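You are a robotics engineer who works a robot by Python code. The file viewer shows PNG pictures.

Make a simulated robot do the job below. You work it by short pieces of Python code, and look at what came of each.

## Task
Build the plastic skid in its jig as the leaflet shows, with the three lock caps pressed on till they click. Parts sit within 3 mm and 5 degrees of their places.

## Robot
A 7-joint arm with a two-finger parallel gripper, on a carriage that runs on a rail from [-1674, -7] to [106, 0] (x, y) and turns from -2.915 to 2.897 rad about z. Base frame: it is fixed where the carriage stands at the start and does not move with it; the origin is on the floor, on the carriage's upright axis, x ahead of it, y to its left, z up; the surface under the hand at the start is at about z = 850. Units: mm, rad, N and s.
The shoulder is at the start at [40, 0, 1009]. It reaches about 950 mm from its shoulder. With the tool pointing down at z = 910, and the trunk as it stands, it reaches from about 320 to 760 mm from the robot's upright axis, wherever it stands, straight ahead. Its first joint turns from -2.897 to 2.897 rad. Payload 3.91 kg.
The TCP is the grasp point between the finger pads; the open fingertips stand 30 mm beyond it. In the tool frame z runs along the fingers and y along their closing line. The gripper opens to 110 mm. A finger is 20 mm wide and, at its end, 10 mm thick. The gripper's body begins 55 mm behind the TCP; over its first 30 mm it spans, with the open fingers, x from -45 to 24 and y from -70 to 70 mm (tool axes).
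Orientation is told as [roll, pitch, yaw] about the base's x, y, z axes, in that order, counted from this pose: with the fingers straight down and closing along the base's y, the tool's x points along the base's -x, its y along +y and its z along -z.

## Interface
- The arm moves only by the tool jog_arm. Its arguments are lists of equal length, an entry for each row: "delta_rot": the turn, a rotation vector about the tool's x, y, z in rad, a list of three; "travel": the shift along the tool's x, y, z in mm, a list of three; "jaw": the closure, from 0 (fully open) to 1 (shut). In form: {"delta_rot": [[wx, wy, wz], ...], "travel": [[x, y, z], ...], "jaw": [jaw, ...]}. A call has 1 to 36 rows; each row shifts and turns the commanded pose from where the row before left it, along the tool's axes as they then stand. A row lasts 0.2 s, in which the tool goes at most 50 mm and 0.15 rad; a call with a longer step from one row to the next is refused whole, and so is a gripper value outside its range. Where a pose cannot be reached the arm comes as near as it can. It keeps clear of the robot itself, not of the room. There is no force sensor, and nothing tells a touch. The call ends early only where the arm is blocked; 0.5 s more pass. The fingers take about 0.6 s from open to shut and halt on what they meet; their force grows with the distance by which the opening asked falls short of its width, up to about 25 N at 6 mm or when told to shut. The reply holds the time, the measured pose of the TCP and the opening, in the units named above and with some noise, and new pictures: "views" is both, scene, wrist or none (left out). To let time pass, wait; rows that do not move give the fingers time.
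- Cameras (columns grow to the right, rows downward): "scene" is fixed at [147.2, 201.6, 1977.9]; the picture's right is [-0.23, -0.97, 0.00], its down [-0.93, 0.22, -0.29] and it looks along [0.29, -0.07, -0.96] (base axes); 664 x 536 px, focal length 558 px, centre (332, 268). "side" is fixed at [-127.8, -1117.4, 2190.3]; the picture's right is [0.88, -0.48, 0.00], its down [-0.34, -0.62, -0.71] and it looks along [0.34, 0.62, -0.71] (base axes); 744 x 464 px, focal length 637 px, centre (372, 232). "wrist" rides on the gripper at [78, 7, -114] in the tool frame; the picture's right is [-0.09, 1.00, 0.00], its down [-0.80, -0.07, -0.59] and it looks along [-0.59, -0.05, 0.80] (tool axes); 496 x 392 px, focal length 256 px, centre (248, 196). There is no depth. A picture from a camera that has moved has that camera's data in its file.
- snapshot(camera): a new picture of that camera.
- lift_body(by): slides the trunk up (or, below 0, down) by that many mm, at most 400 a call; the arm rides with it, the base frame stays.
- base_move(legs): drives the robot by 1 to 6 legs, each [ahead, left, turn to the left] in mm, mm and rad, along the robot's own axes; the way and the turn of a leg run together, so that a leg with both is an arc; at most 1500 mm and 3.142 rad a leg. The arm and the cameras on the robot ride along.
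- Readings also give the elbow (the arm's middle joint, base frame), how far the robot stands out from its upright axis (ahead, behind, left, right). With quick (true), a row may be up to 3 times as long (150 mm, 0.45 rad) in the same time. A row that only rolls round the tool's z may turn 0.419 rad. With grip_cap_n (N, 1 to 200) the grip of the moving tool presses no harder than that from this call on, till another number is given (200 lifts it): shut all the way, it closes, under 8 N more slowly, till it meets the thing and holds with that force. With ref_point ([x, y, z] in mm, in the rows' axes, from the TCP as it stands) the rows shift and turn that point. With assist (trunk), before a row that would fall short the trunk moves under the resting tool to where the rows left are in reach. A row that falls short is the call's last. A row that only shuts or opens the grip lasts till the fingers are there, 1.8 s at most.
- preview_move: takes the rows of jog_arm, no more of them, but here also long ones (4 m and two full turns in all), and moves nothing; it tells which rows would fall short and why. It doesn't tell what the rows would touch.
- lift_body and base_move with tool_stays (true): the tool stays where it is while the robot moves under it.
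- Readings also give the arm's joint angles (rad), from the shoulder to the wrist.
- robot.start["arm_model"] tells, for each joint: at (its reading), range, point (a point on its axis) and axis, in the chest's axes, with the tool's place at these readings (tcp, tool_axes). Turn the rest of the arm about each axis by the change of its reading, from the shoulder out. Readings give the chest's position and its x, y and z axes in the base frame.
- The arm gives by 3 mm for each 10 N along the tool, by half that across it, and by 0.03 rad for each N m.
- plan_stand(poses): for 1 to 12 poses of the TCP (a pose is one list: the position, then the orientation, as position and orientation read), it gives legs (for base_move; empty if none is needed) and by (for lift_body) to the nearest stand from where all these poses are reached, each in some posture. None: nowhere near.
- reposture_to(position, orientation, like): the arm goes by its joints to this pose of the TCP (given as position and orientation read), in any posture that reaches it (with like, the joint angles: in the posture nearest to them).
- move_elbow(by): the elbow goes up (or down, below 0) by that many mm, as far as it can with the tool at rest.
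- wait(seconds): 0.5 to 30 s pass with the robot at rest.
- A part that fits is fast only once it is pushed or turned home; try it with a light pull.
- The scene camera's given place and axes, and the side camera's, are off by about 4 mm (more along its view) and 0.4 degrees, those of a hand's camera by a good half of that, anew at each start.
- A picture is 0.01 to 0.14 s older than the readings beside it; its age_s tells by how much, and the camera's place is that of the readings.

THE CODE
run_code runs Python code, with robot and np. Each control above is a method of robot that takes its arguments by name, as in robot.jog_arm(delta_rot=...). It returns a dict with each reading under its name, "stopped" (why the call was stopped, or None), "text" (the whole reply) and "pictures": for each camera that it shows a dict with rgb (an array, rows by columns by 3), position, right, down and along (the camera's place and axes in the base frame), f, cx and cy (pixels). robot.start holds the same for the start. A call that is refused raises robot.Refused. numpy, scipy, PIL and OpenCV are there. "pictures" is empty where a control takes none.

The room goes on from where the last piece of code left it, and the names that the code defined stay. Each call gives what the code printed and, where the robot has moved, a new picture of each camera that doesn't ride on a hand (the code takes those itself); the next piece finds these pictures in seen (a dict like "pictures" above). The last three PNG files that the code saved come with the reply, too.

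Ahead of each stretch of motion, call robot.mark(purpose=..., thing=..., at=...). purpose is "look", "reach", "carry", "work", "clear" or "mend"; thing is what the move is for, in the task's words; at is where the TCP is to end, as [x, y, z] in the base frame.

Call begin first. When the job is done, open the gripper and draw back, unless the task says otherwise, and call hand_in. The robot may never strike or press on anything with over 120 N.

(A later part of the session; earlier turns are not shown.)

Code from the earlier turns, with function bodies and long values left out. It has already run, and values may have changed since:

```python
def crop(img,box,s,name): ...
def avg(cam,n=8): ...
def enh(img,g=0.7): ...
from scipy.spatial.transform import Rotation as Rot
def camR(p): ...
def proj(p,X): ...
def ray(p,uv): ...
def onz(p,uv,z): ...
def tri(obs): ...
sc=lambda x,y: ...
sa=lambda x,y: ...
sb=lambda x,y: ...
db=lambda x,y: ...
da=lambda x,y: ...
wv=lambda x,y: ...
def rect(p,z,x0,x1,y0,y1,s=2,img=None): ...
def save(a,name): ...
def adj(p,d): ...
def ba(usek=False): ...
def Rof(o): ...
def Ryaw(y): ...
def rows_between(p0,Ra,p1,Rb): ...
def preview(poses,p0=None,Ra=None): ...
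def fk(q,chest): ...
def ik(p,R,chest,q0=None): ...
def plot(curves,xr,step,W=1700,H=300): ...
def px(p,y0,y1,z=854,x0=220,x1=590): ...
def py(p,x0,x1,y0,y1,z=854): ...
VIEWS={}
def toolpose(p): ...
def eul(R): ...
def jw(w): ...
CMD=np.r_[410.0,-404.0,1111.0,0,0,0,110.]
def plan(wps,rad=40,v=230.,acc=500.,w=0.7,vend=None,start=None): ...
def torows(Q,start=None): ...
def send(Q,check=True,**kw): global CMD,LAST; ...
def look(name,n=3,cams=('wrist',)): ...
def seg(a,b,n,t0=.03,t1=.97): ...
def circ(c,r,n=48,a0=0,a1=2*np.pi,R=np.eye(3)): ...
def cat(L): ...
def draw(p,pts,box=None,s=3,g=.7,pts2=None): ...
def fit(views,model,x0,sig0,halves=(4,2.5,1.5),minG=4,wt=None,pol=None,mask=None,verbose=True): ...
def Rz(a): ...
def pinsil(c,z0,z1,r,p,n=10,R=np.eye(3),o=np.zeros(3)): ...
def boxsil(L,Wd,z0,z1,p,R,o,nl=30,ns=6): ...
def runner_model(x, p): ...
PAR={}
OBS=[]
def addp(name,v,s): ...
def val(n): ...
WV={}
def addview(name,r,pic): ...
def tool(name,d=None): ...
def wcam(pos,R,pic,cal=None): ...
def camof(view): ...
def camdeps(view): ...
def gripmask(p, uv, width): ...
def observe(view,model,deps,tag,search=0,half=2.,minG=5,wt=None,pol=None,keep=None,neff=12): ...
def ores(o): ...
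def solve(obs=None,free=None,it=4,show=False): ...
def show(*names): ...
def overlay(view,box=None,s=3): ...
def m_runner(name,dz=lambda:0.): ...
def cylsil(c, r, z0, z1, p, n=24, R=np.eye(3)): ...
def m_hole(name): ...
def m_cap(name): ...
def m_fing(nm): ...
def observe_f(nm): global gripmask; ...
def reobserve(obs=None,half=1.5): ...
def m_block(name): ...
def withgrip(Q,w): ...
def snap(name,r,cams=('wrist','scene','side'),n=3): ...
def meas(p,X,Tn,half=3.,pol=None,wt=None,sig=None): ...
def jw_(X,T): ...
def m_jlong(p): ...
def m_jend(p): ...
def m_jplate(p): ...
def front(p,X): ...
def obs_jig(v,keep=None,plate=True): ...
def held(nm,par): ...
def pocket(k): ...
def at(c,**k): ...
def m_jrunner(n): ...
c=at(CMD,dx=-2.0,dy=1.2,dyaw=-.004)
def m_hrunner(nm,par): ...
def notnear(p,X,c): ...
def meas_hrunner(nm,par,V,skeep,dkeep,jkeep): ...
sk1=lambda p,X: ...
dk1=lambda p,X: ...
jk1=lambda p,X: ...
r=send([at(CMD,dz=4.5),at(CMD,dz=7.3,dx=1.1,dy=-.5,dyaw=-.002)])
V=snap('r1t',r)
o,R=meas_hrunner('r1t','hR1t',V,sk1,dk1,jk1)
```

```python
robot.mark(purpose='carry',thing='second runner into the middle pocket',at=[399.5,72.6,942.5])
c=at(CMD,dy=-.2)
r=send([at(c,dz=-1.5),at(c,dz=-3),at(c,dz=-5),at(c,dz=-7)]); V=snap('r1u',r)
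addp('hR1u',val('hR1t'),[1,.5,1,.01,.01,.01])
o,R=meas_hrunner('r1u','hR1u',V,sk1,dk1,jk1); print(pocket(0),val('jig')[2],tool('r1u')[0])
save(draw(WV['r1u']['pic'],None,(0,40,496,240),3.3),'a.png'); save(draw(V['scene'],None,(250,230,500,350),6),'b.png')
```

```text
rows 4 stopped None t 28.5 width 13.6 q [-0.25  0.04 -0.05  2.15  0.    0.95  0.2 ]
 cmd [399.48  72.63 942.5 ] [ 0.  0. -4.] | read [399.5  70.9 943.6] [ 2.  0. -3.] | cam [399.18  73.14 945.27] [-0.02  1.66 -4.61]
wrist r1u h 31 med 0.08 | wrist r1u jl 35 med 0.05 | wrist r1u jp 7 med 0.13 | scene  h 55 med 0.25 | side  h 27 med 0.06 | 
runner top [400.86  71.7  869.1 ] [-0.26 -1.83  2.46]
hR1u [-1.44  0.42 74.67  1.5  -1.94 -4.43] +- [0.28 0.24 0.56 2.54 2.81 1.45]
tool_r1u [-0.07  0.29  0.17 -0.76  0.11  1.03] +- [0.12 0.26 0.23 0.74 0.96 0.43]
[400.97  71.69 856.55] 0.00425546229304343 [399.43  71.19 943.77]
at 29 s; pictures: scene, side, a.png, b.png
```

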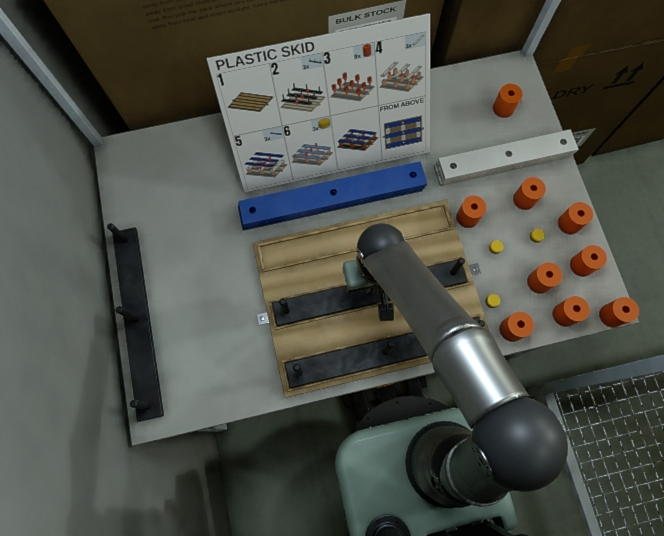

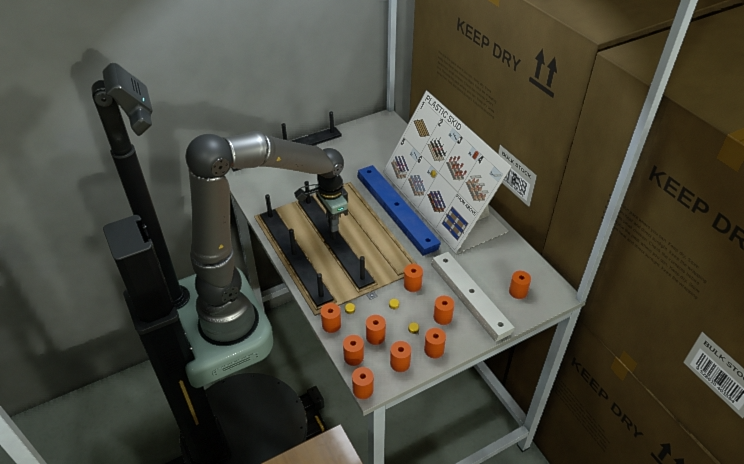

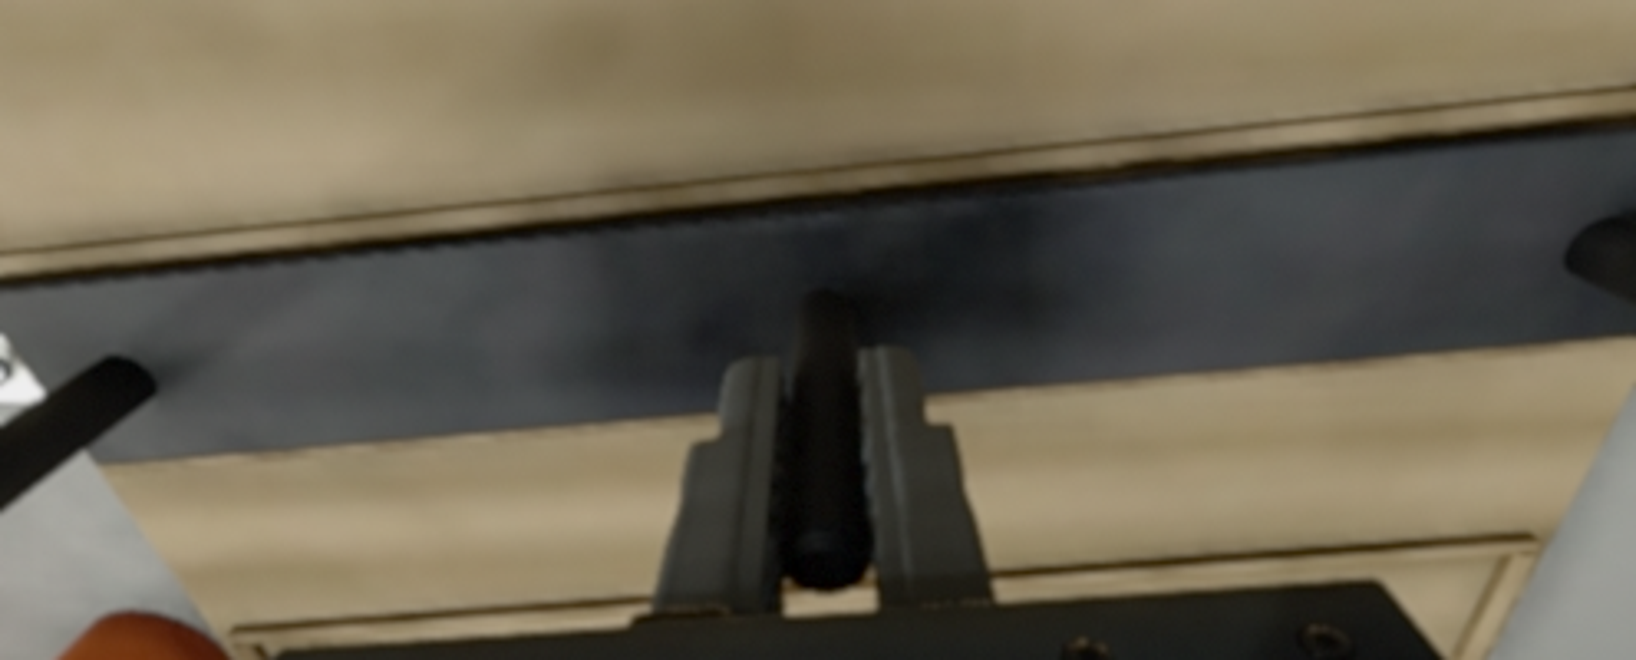

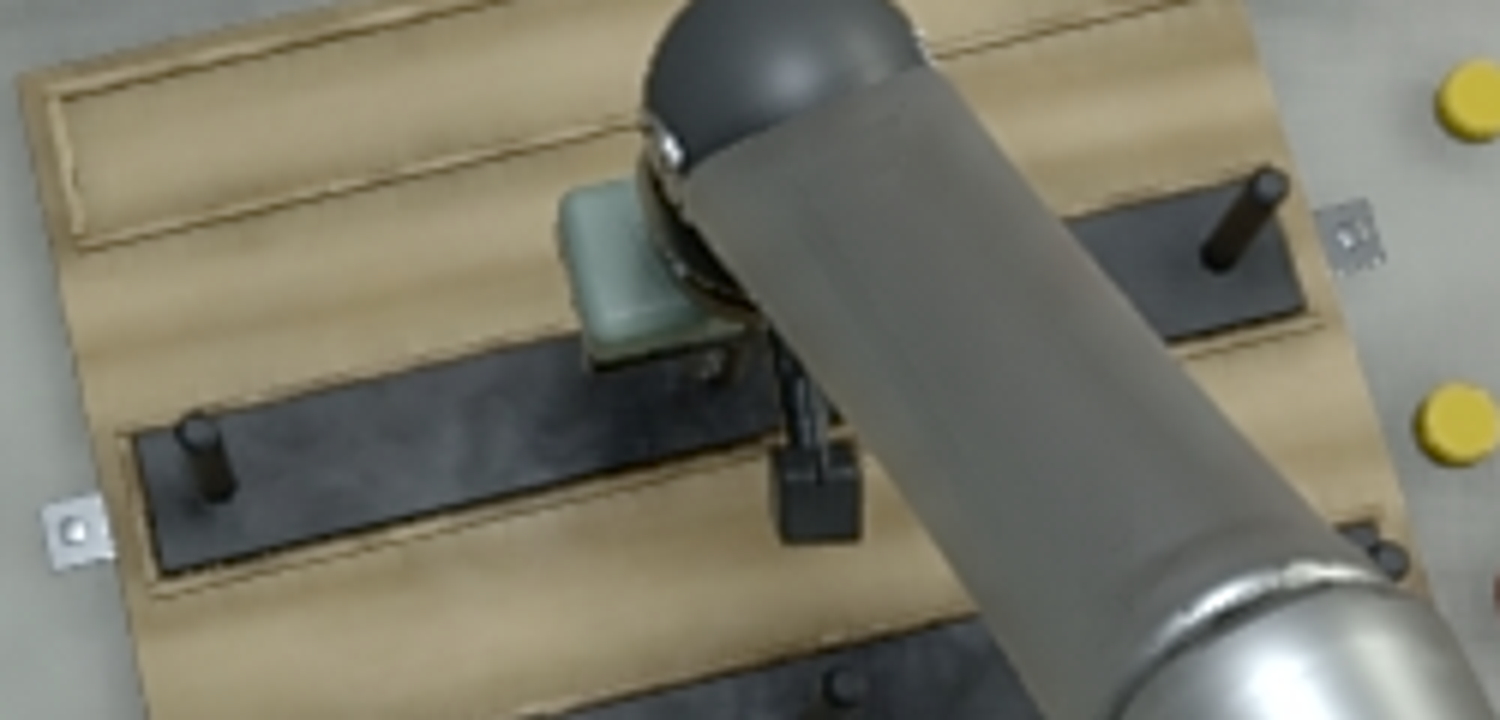

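```python
robot.mark(purpose='clear',thing='second runner',at=[399.5,72.6,1010])
send([at(CMD,w=44)])
y0=np.pi/2+val('R0')[2]-.003; x,y=val('R0')[:2]
robot.mark(purpose='reach',thing='third runner (black), by its middle pin',at=[x,y,937])
Q=plan([at(CMD,z=1028),[x-5,y-60,1020,0,0,y0,44],[x+.5,y-1,1012,0,0,y0,44],[x+.5,y-1,994,0,0,y0,44]],rad=[30,20,16])
r=send(Q); V=snap('r0h',r)
observe(('wrist','r0h'),m_runner('R0'),['R0','zt','rdim'],'R0',search=3,minG=10,neff=25)
new=[o for o in OBS if 'tool_r0h' in o['deps']]; solve(new,lambda d:d=='tool_r0h' or 'r0h' in d,show=True); show('tool_r0h','R0')
print(tool('r0h')[0],eul(tool('r0h')[1])*1000)
save(overlay(('wrist','r0h'),(0,0,496,240),3.3),'a.png'); save(draw(V['scene'],None,(250,230,510,410),6),'b.png');save(draw(V['side'],None,(240,150,400,330),7),'c.png')
```

```text
rows 1 stopped None t 29.1 width 43.6 q [-0.24  0.04 -0.05  2.16  0.    0.95  0.2 ]
 cmd [399.48  72.63 942.5 ] [ 0.  0. -4.] | read [399.4  71.2 941.7] [-1.  3. -3.] | cam [399.71  72.77 943.22] [ 0.1   2.25 -4.36]
rows 18 stopped None t 33.2 width 43.6 q [-0.83  0.94  0.3   0.61 -0.24  1.62 -0.57]
 cmd [454.33 546.22 994.  ] [   0.      0.   1572.52] | read [453.4 546.3 992.5] [   1.   -1. 1572.] | cam [452.53 546.78 993.37] [   2.34    0.22 1572.13]
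wrist r0h R0 88 med 0.12 | 
tool_r0h [-0.53 -0.99 -0.16 -0.77 -0.16  2.41] +- [0.17 0.11 0.2  0.88 0.71 0.41]
R0 [453.83 547.22   4.73] +- [0.4  0.44 0.93]
[452.87 545.31 992.34] [   0.84   -0.23 1574.41]
at 33 s; pictures: scene, side, a.png, b.png, c.png
```

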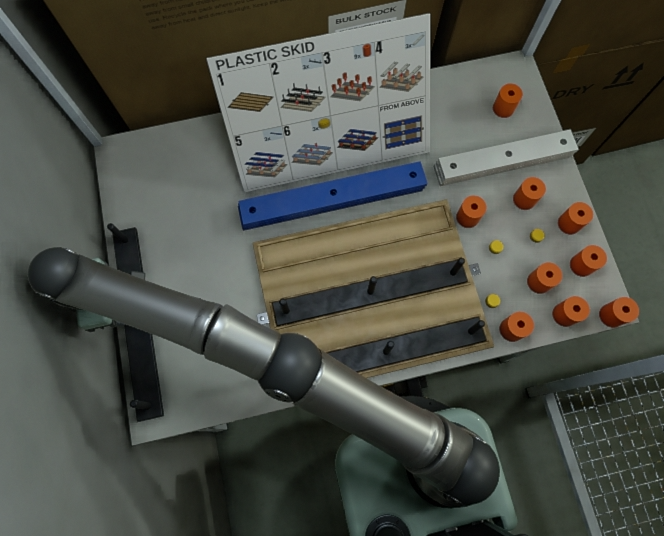

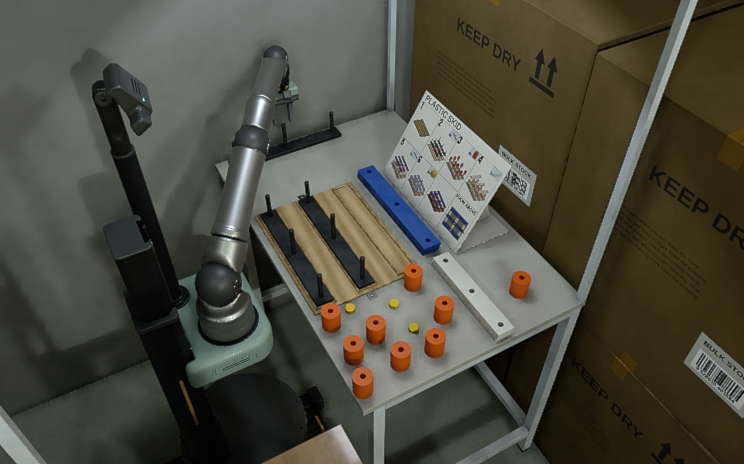

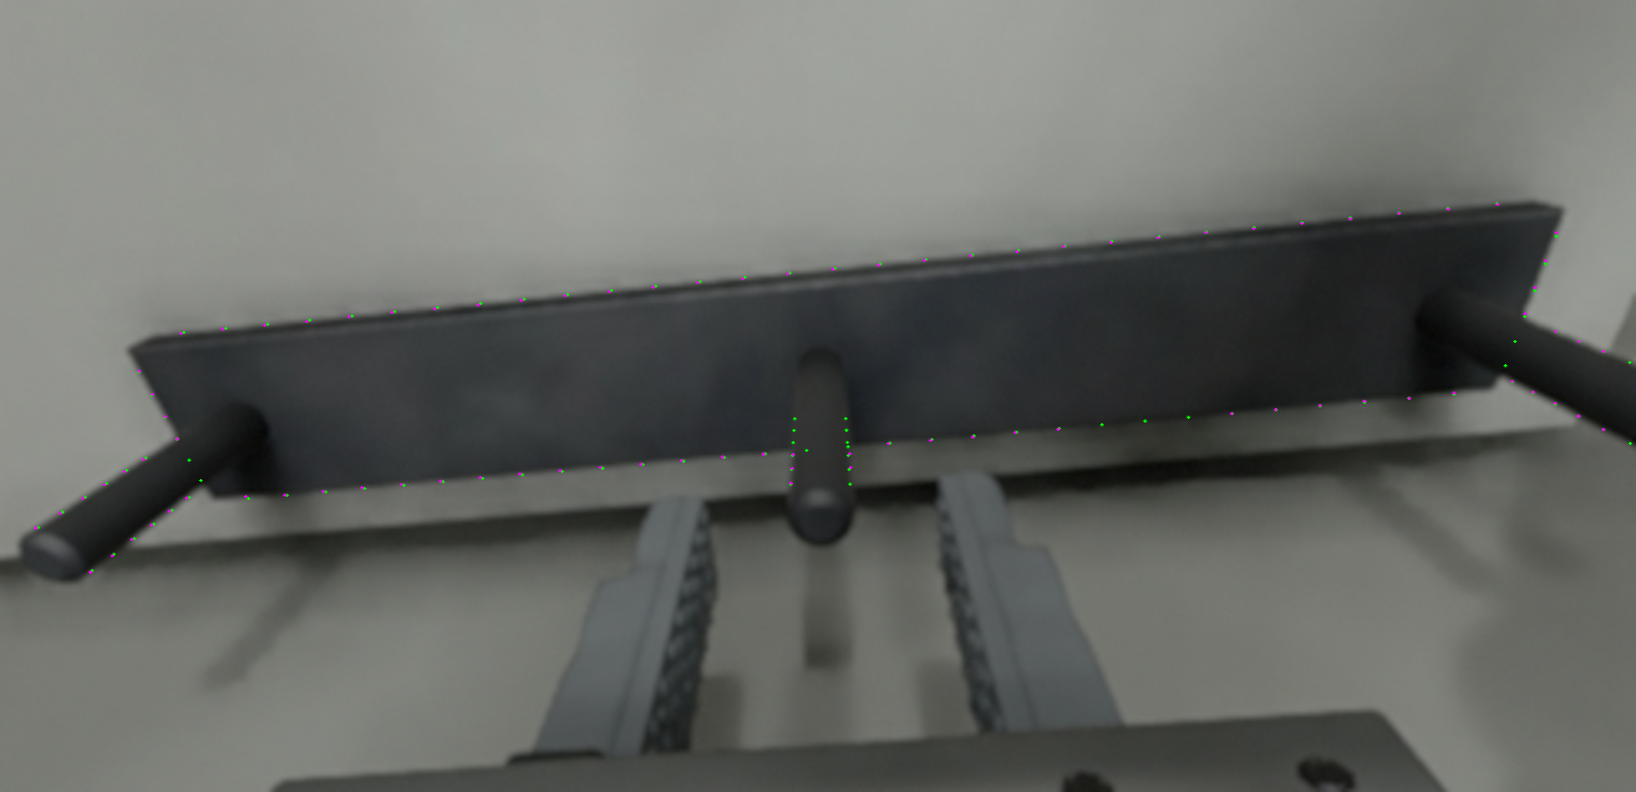

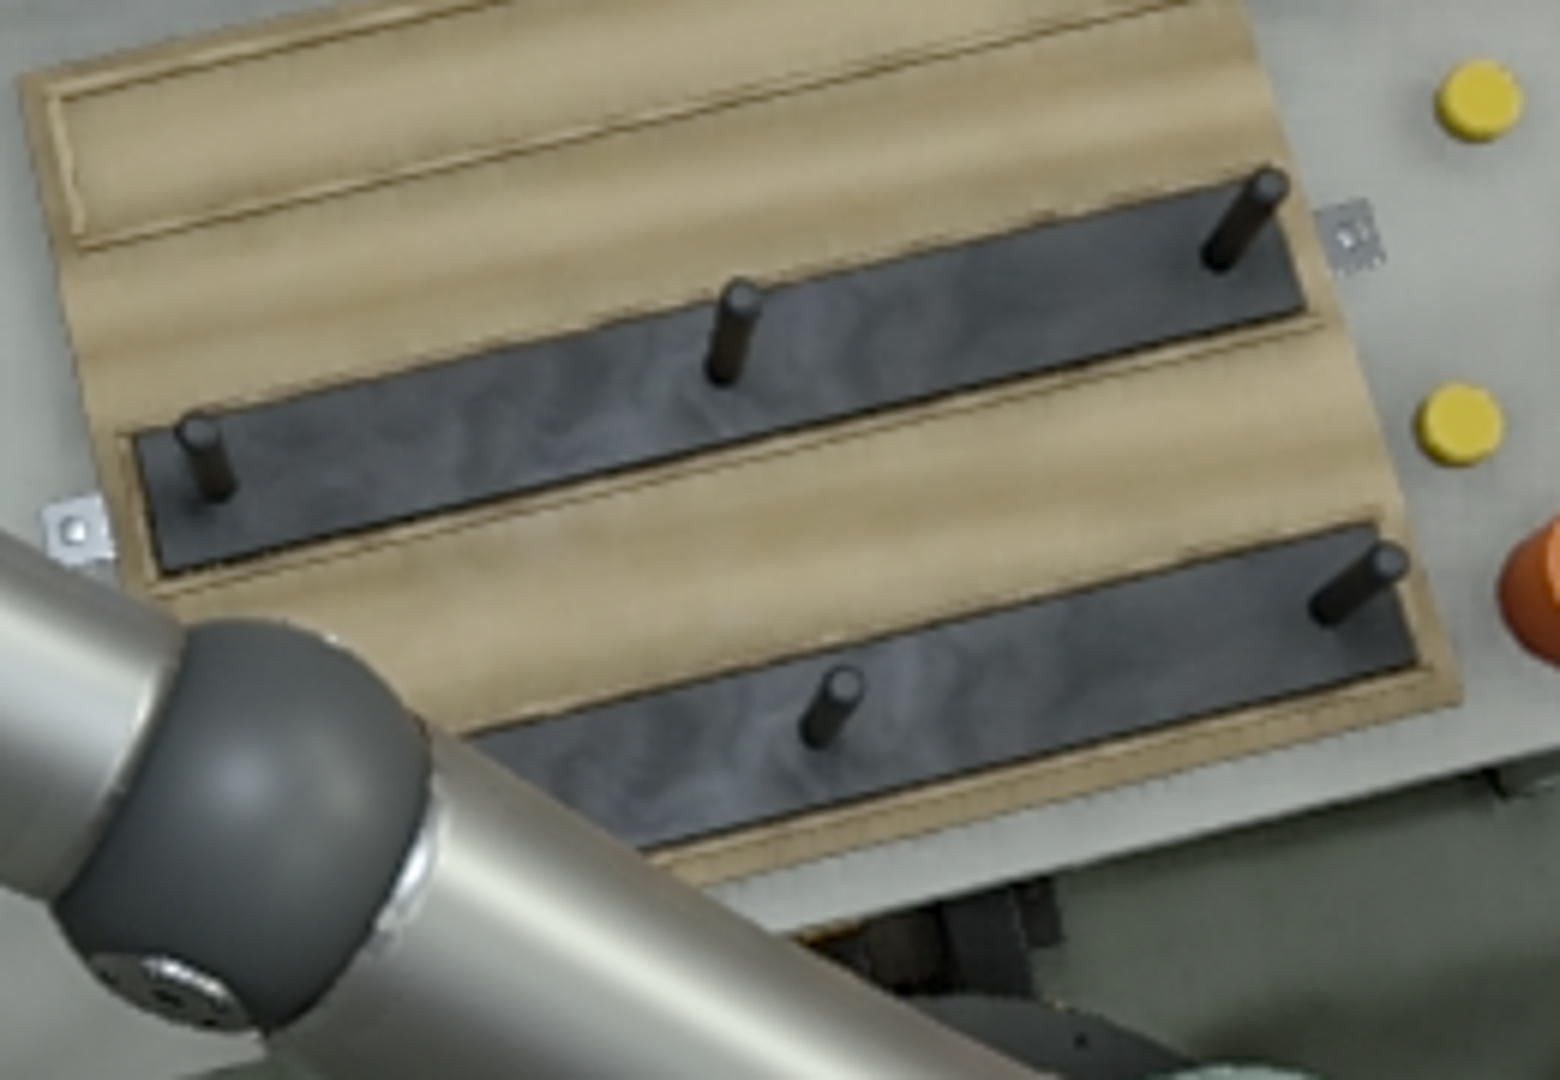

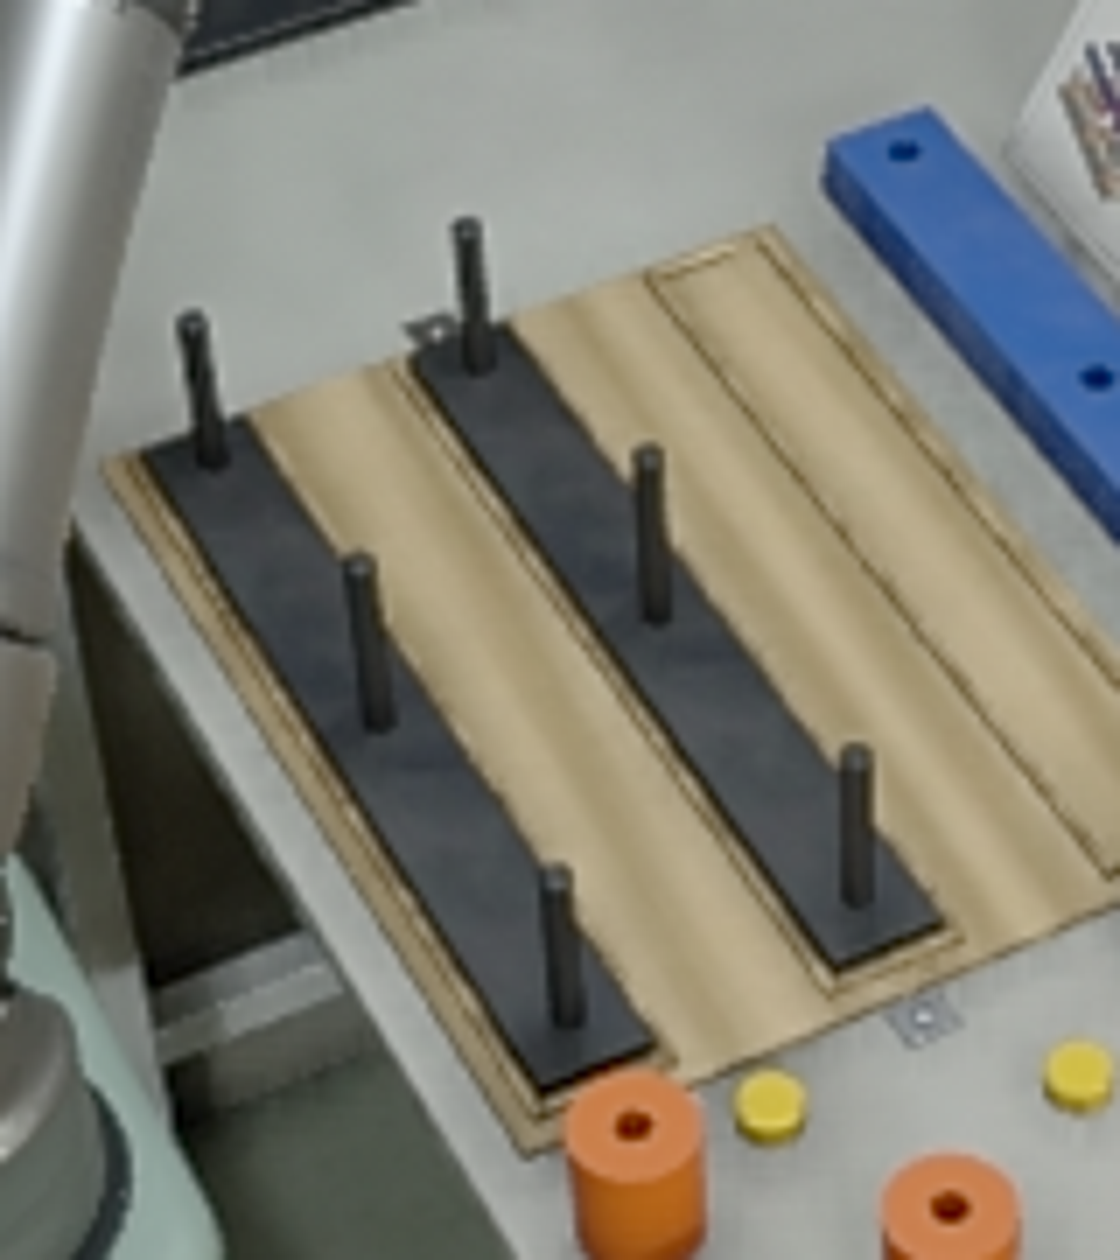

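```python
r=send(withgrip(plan([at(CMD,dx=.9,dy=.3,z=937.5,w=30)],v=150),0))
V=snap('r0g',r,('wrist',)); assert 8<r['gripper_width']<15
px_,py_,_=pocket(1)
robot.mark(purpose='carry',thing='third runner to the far pocket of the jig',at=[px_,py_,943])
Q=plan([at(CMD,z=1003,dy=-12),[px_-2.4,py_+1.3,1003,0,0,-.001,0],[px_-2.4,py_+1.3,955,0,0,-.001,0]],rad=[35,30],w=.6)
r=send(Q); V=snap('r0p',r)
addp('hR0',[-1.8,0.2,74.7,0,0,0],[1.5,.5,1.,.01,.01,.02])
save(draw(WV['r0p']['pic'],None,(0,0,496,240),3.3),'a.png')
```

```text
rows 5 stopped None t 34.7 width 13.7 q [-0.81  0.93  0.3   0.79 -0.24  1.45 -0.55]
 cmd [455.23 546.52 937.5 ] [   0.      0.   1572.52] | read [454.2 544.9 936.5] [   1.    1. 1572.] | cam [455.4  547.95 936.83] [   1.08   -0.47 1570.44]
rows 18 stopped None t 38.7 width 13.8 q [-0.22  0.32 -0.08  1.75  0.03  1.07  0.12]
 cmd [523.63  73.53 955.  ] [ 0.  0. -1.] | read [523.   72.2 953.4] [-2. -2.  5.] | cam [522.87  74.46 954.27] [ 0.11 -2.22  3.22]
at 39 s; pictures: scene, side, a.png
```

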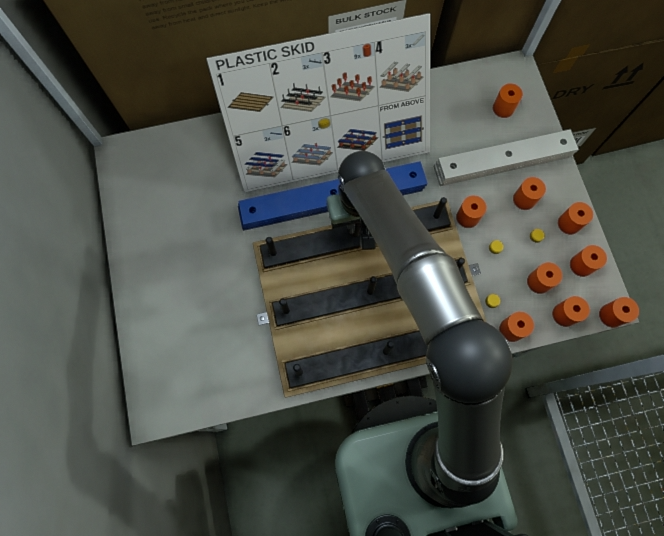

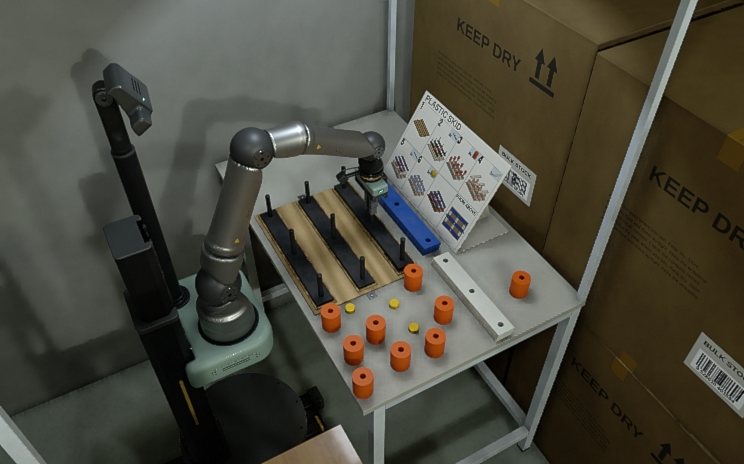

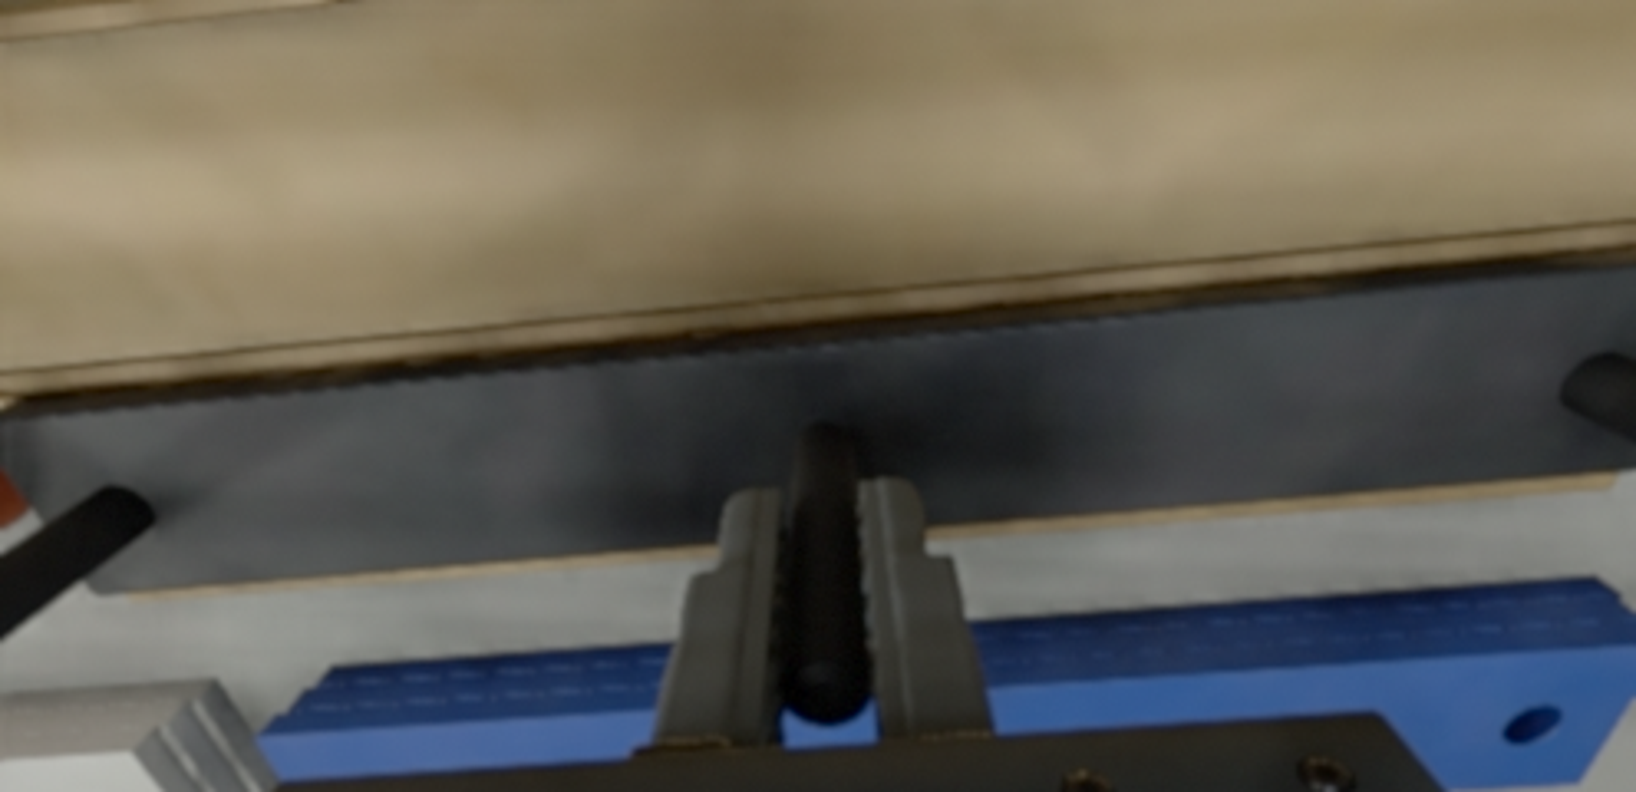

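```python
PAR['jdim']['m'][4]=7.5; PAR['jdim']['s'][4]=1; PAR['jdim']['s'][5]=.8
sk0=lambda p,X:((proj(p,X)[:,0]<325)|(proj(p,X)[:,0]>424)); dk0=lambda p,X:(proj(p,X)[:,1]>222); jk0=lambda p,X:((X[:,0]>480)&(X[:,0]<499))|(X[:,0]>563)
o,R=meas_hrunner('r0p','hR0',V,sk0,dk0,jk0)
solve(); o,R=held('r0p','hR0'); print(o,Rot.from_matrix(R).as_euler('xyz')*1000,pocket(1),val('jig')[2]); show('hR0','tool_r0p','jdim','zt','cal_wrist')
for nm,par in (('r2s','hR2s'),('r1s','hR1s'),('r1u','hR1u')):
    o,R=held(nm,par); print(nm,o,Rot.from_matrix(R).as_euler('xyz')*1000)
print(pocket(-1),pocket(0))
save(overlay(('wrist','r0p'),(0,40,496,240),3.3),'a.png'); save(overlay(('scene',V['scene']),(235,170,485,290),6),'b.png')
```

```text
wrist r0p h 29 med 0.08 | wrist r0p jl 23 med 0.10 | wrist r0p jp 17 med 0.06 | scene  h 55 med 0.16 | side  h 28 med 0.08 | 
runner top [524.51  72.77 878.55] [-1.3   1.61  7.73]
hR0 [-1.36  0.15 74.37 -0.08  3.49 -2.4 ] +- [0.33 0.34 0.65 2.93 3.34 1.68]
tool_r0p [ 0.01  0.51 -0.48  0.62  0.12  0.33] +- [0.2  0.38 0.48 0.88 0.98 0.41]
[524.49  72.73 878.49] [-0.98  0.9   7.6 ] [526.06  72.22 856.47] 0.003919460751466219
hR0 [-1.24  0.21 74.42 -0.36  2.84 -2.6 ] +- [0.36 0.36 0.68 3.05 3.53 1.84]
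tool_r0p [ 0.11  0.42 -0.49  0.66  0.06  0.01] +- [0.29 0.42 0.53 0.89 0.98 0.5 ]
jdim [125.15  51.72   4.48 401.86   5.58   5.26] +- [0.11 0.48 0.3  0.77 0.45 0.52]
zt [850.88] +- [0.5]
cal_wrist [-0.89  0.15 -2.76  0.73  3.23 -2.02] +- [0.11 0.22 0.36 0.92 0.59 0.54]
r2s [275.63  71.73 868.  ] [-4.07 -3.13  2.61]
r1s [400.42  72.36 871.7 ] [10.73 -0.51  5.46]
r1u [400.76  71.75 869.04] [ 0.56 -2.17  2.59]
[275.76  71.24 856.47] [400.91  71.73 856.47]
at 39 s; pictures: a.png, b.png
```

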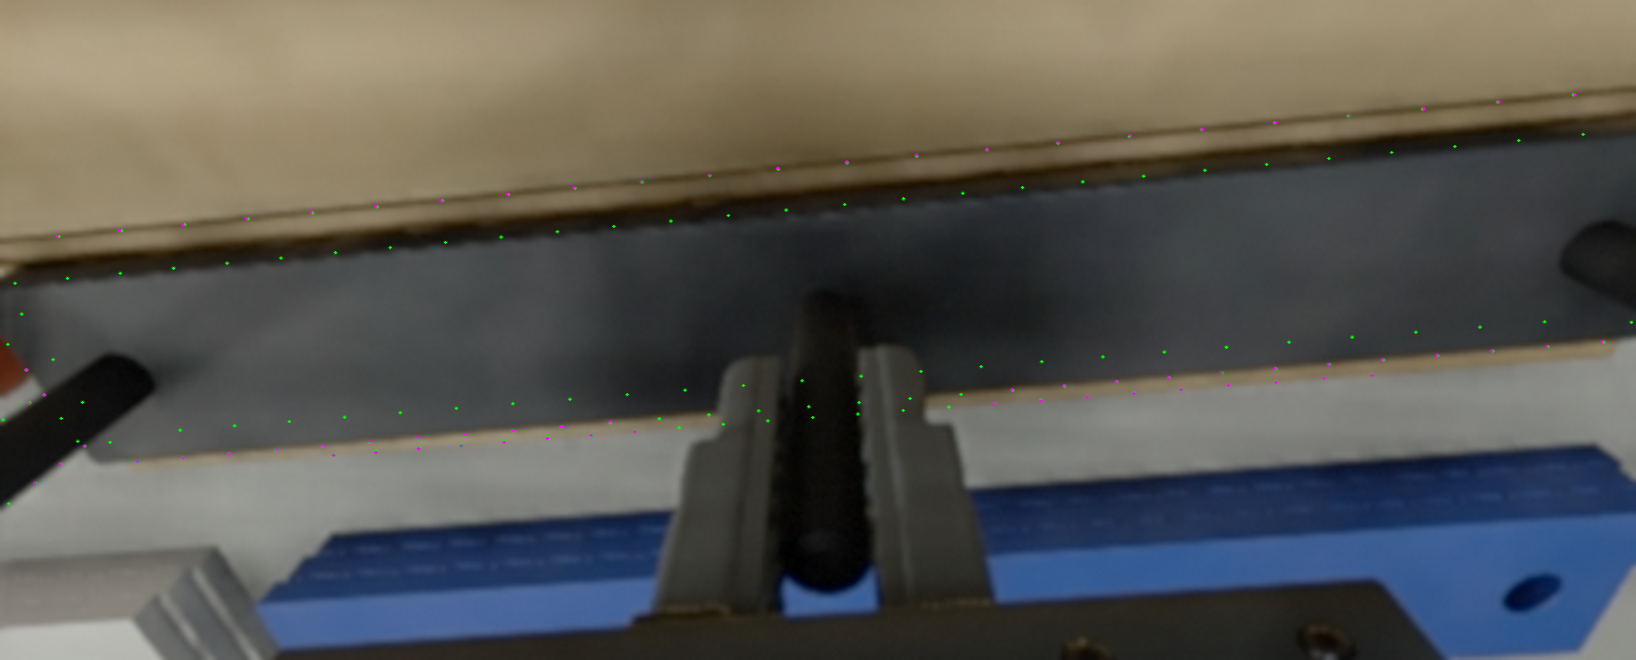

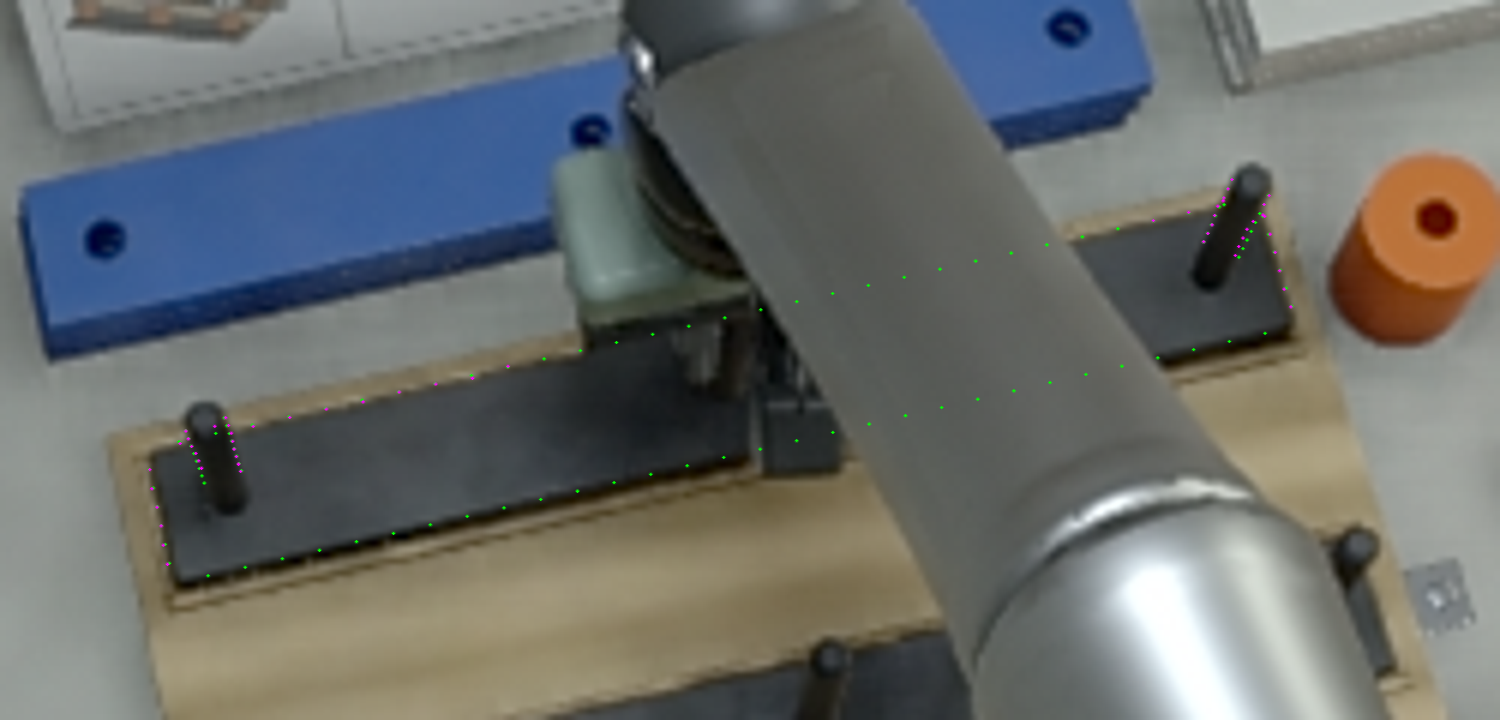

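```python
c=at(CMD,dx=1.5,dy=-.5,dyaw=-.004)
r=send([at(c,dz=-1.5),at(c,dz=-3)]); V=snap('r0q',r)
addp('hR0q',val('hR0'),[.3,.3,.4,.003,.003,.003])
o,R=meas_hrunner('r0q','hR0q',V,sk0,dk0,jk0)
ex=o[:2]-pocket(1)[:2]; ea=Rot.from_matrix(R).as_euler('xyz')[2]-.0033; print(ex,ea)
if abs(ex[0])+abs(ea)*200<1.1 and abs(ex[1])<.8:
    c=at(CMD,dx=-ex[0]*.7,dy=-ex[1]*.7)
    r=send([at(c,dz=-1.5),at(c,dz=-3),at(c,dz=-5.5),at(c,dz=-8.3)]); V=snap('r0s',r)
    addp('hR0s',val('hR0q'),[1,.5,1,.01,.01,.01]); o,R=meas_hrunner('r0s','hR0s',V,sk0,dk0,jk0)
save(draw(V['wrist'],None,(0,40,496,240),3.3),'a.png'); save(draw(V['scene'],None,(235,170,485,290),6),'b.png')
```

```text
rows 2 stopped None t 39.4 width 13.8 q [-0.22  0.32 -0.08  1.75  0.03  1.06  0.13]
 cmd [525.13  73.03 952.  ] [ 0.  0. -5.] | read [524.2  71.4 950.7] [-2.  0. -3.] | cam [524.5   73.34 951.09] [-0.8  -1.09 -3.49]
wrist r0q h 29 med 0.08 | wrist r0q jl 23 med 0.07 | wrist r0q jp 17 med 0.08 | scene  h 57 med 0.14 | side  h 28 med 0.13 | 
runner top [526.14  72.3  875.88] [-1.73  2.87 -1.08]
hR0q [-1.23  0.31 74.43 -0.    2.95 -2.27] +- [0.16 0.24 0.29 1.56 2.19 0.93]
tool_r0q [ 0.7   0.72 -0.39  0.26 -0.08 -0.35] +- [0.19 0.3  0.47 0.87 0.98 0.39]
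[0.08 0.07] -0.004384608209076433
rows 4 stopped None t 40.4 width 13.8 q [-0.21  0.33 -0.08  1.76  0.03  1.05  0.13]
 cmd [525.08  72.98 943.7 ] [ 0.  0. -5.] | read [524.2  73.4 943.8] [-1.  0. -3.] | cam [524.82  73.39 945.67] [-0.36  0.41 -4.74]
wrist r0s h 30 med 0.08 | wrist r0s jl 23 med 0.06 | wrist r0s jp 17 med 0.09 | scene  h 56 med 0.14 | side  h 29 med 0.10 | 
runner top [525.72  72.83 869.53] [1.57 2.1  2.24]
hR0s [-1.15  0.06 74.36 -2.47  2.24 -4.99] +- [0.32 0.34 0.63 2.87 3.11 1.63]
tool_r0s [ 0.36 -0.56  0.09  0.09 -0.14  0.24] +- [0.2  0.38 0.48 0.87 0.98 0.4 ]
at 40 s; pictures: scene, side, a.png, b.png
```

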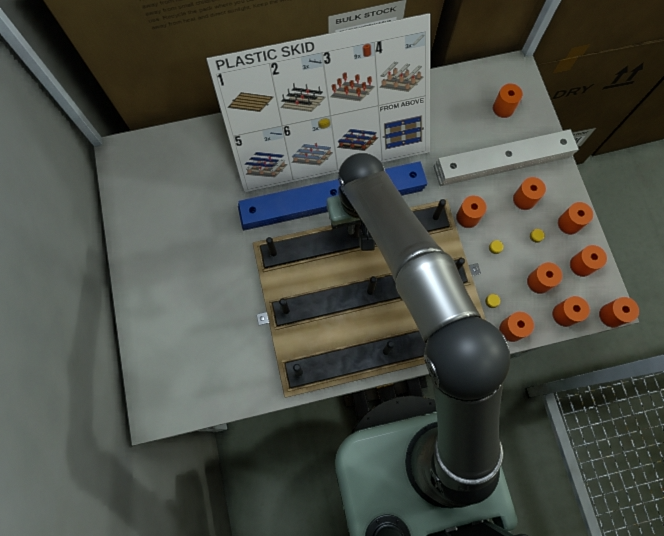

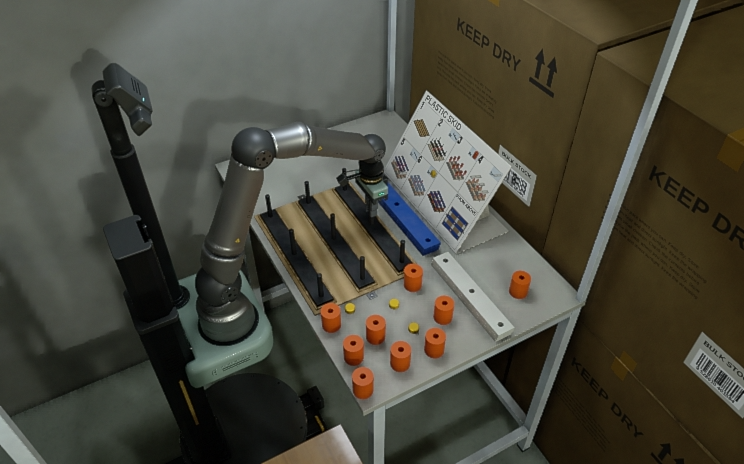

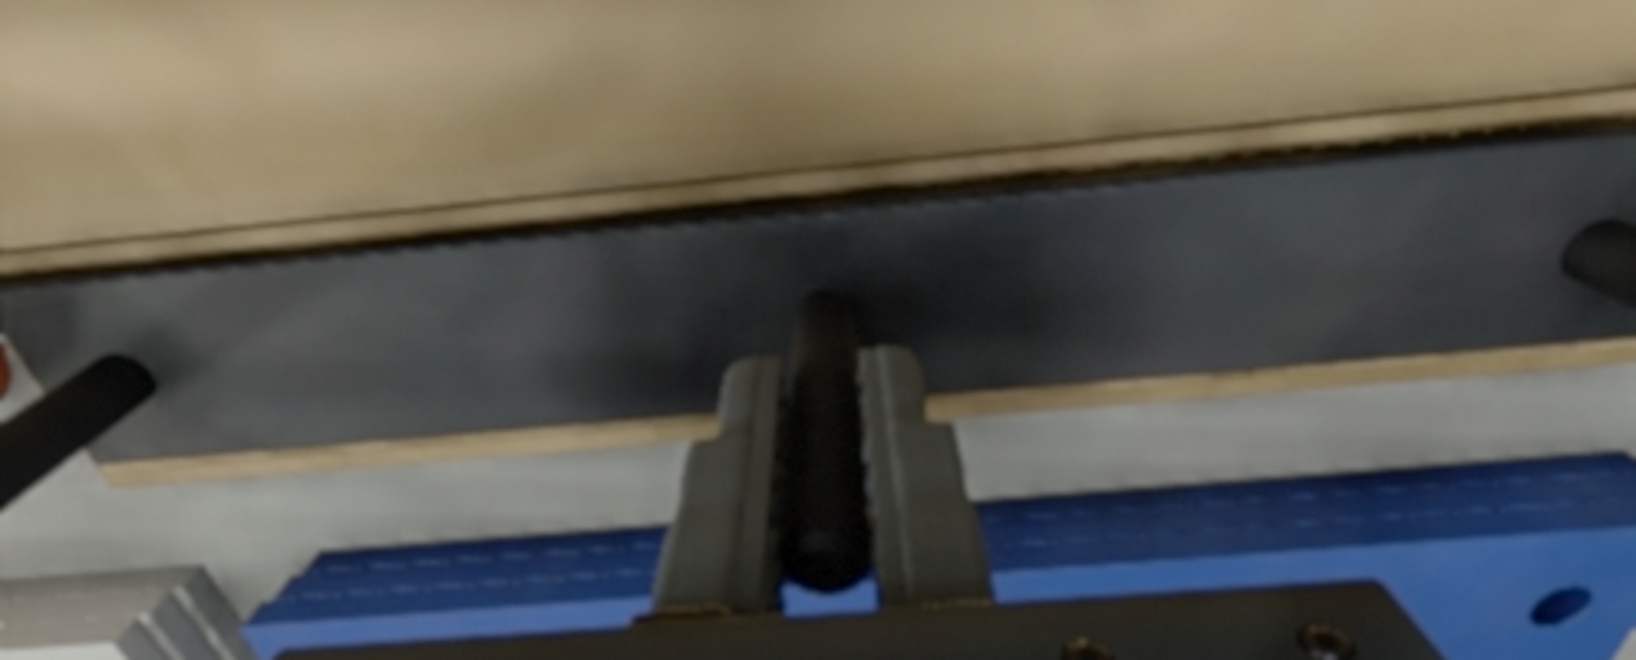

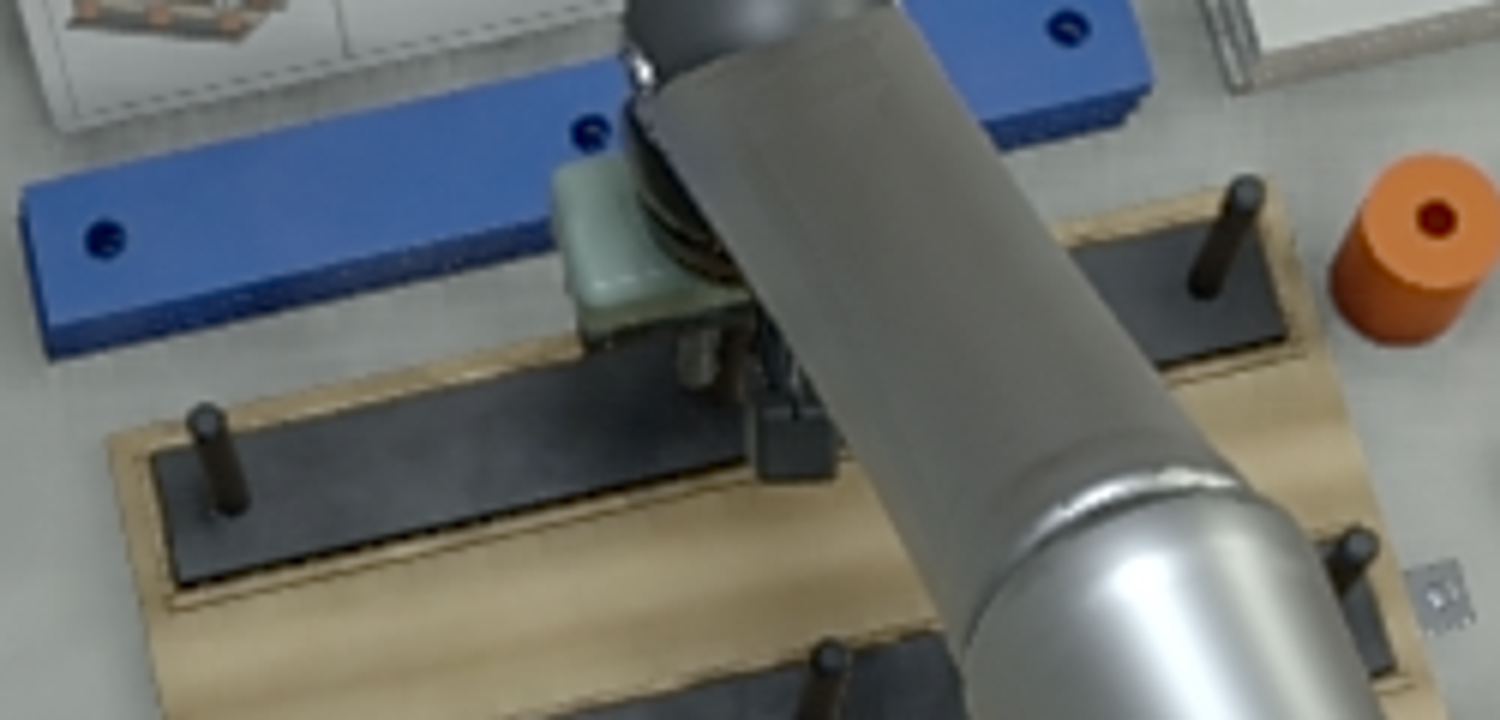

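```python
BIAS=np.array([-.3,-1.2,-1.1])   # reached minus commanded, on the way down
for k in ['B%d'%i for i in range(9)]+['C0','C1','C2']: print(k,val(k),end='; ')
show('bdim','cdim')
def rel(thing,w,z=1005):
    robot.mark(purpose='clear',thing=thing,at=[float(CMD[0]),float(CMD[1]),z]); return send([at(CMD,w=w)],check=False)
def pick_block(k,w=68,ztr=1012):
    x,y=val(k)-BIAS[:2]; z=912
    robot.mark(purpose='reach',thing='orange spacer block',at=[x,y,z])
    Q=plan([at(CMD,z=ztr,w=w),[x,y,ztr,0,0,-.003,w],[x,y,z,0,0,-.003,w]],rad=[28,40],vend=(25,110))
    r=send(withgrip(Q,0)); V=snap(k+'g',r); return r,V
rel('third runner',44)
r,V=pick_block('B1',66)
save(draw(V['wrist'],None,(0,0,496,260),3.3),'a.png')
```

```text
B0 [ 756.32 -333.99]; B1 [ 517.78 -175.48]; B2 [ 529.88 -307.96]; B3 [ 454.24 -383.44]; B4 [ 359.77 -376.37]; B5 [ 345.53 -277.25]; B6 [ 267.8  -305.47]; B7 [ 262.92 -190.2 ]; B8 [ 244.53 -397.87]; C0 [ 328.3  -169.99]; C1 [ 437.78 -212.54]; C2 [ 442.69 -304.63]; bdim [24.64 57.91  6.95] +- [0.08 0.31 0.08]
cdim [12.67 11.52] +- [0.16 0.5 ]
rows 1 stopped None t 41.0 width 43.8 q [-0.21  0.33 -0.08  1.76  0.03  1.04  0.13]
 cmd [525.08  72.98 943.7 ] [ 0.  0. -5.] | read [524.6  73.1 942. ] [-1.  2. -3.] | cam [524.96  73.   943.6 ] [-1.13  0.14 -3.5 ]
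rows 13 stopped stopped in row 13: the arm was blocked; the commanded pose is now the measured one t 44.1 width 45.5 q [ 0.13  0.39 -0.27  1.72  0.06  1.02 -0.39]
 cmd [ 518.08 -174.28  912.  ] [ 0.  0. -3.] | read [ 518.  -181.5  935.9] [-63. -12.  -9.] | cam [ 520.34 -180.15  936.58] [-62.34 -14.2  -10.88]
clock: 44.1
position: [518.0, -181.5, 935.9]
orientation: [-0.063, -0.012, -0.009]
gripper_width: 45.5
joint angles: [0.126, 0.389, -0.272, 1.717, 0.056, 1.016, -0.394]
elbow: [216.1, -29.9, 1285.9]
joints allow a turn about the tool's z of: [4.189, -2.793]
trunk travel left (down, up): [-395.0, 195.0]
robot x, y, heading: [2.2, 1.6, -0.001]
stands out: [572.0, 1885.0, 243.0, 234.0]
chest position: [-0.4, -0.8, 946.4]
chest axes: [[1.0, 0.0001, 0.0], [-0.0001, 1.0, 0.0004], [0.0, -0.0004, 1.0]]
stopped in row 13: the arm was blocked; the commanded pose is now the measured one
at 44 s; pictures: scene, side, a.png
```

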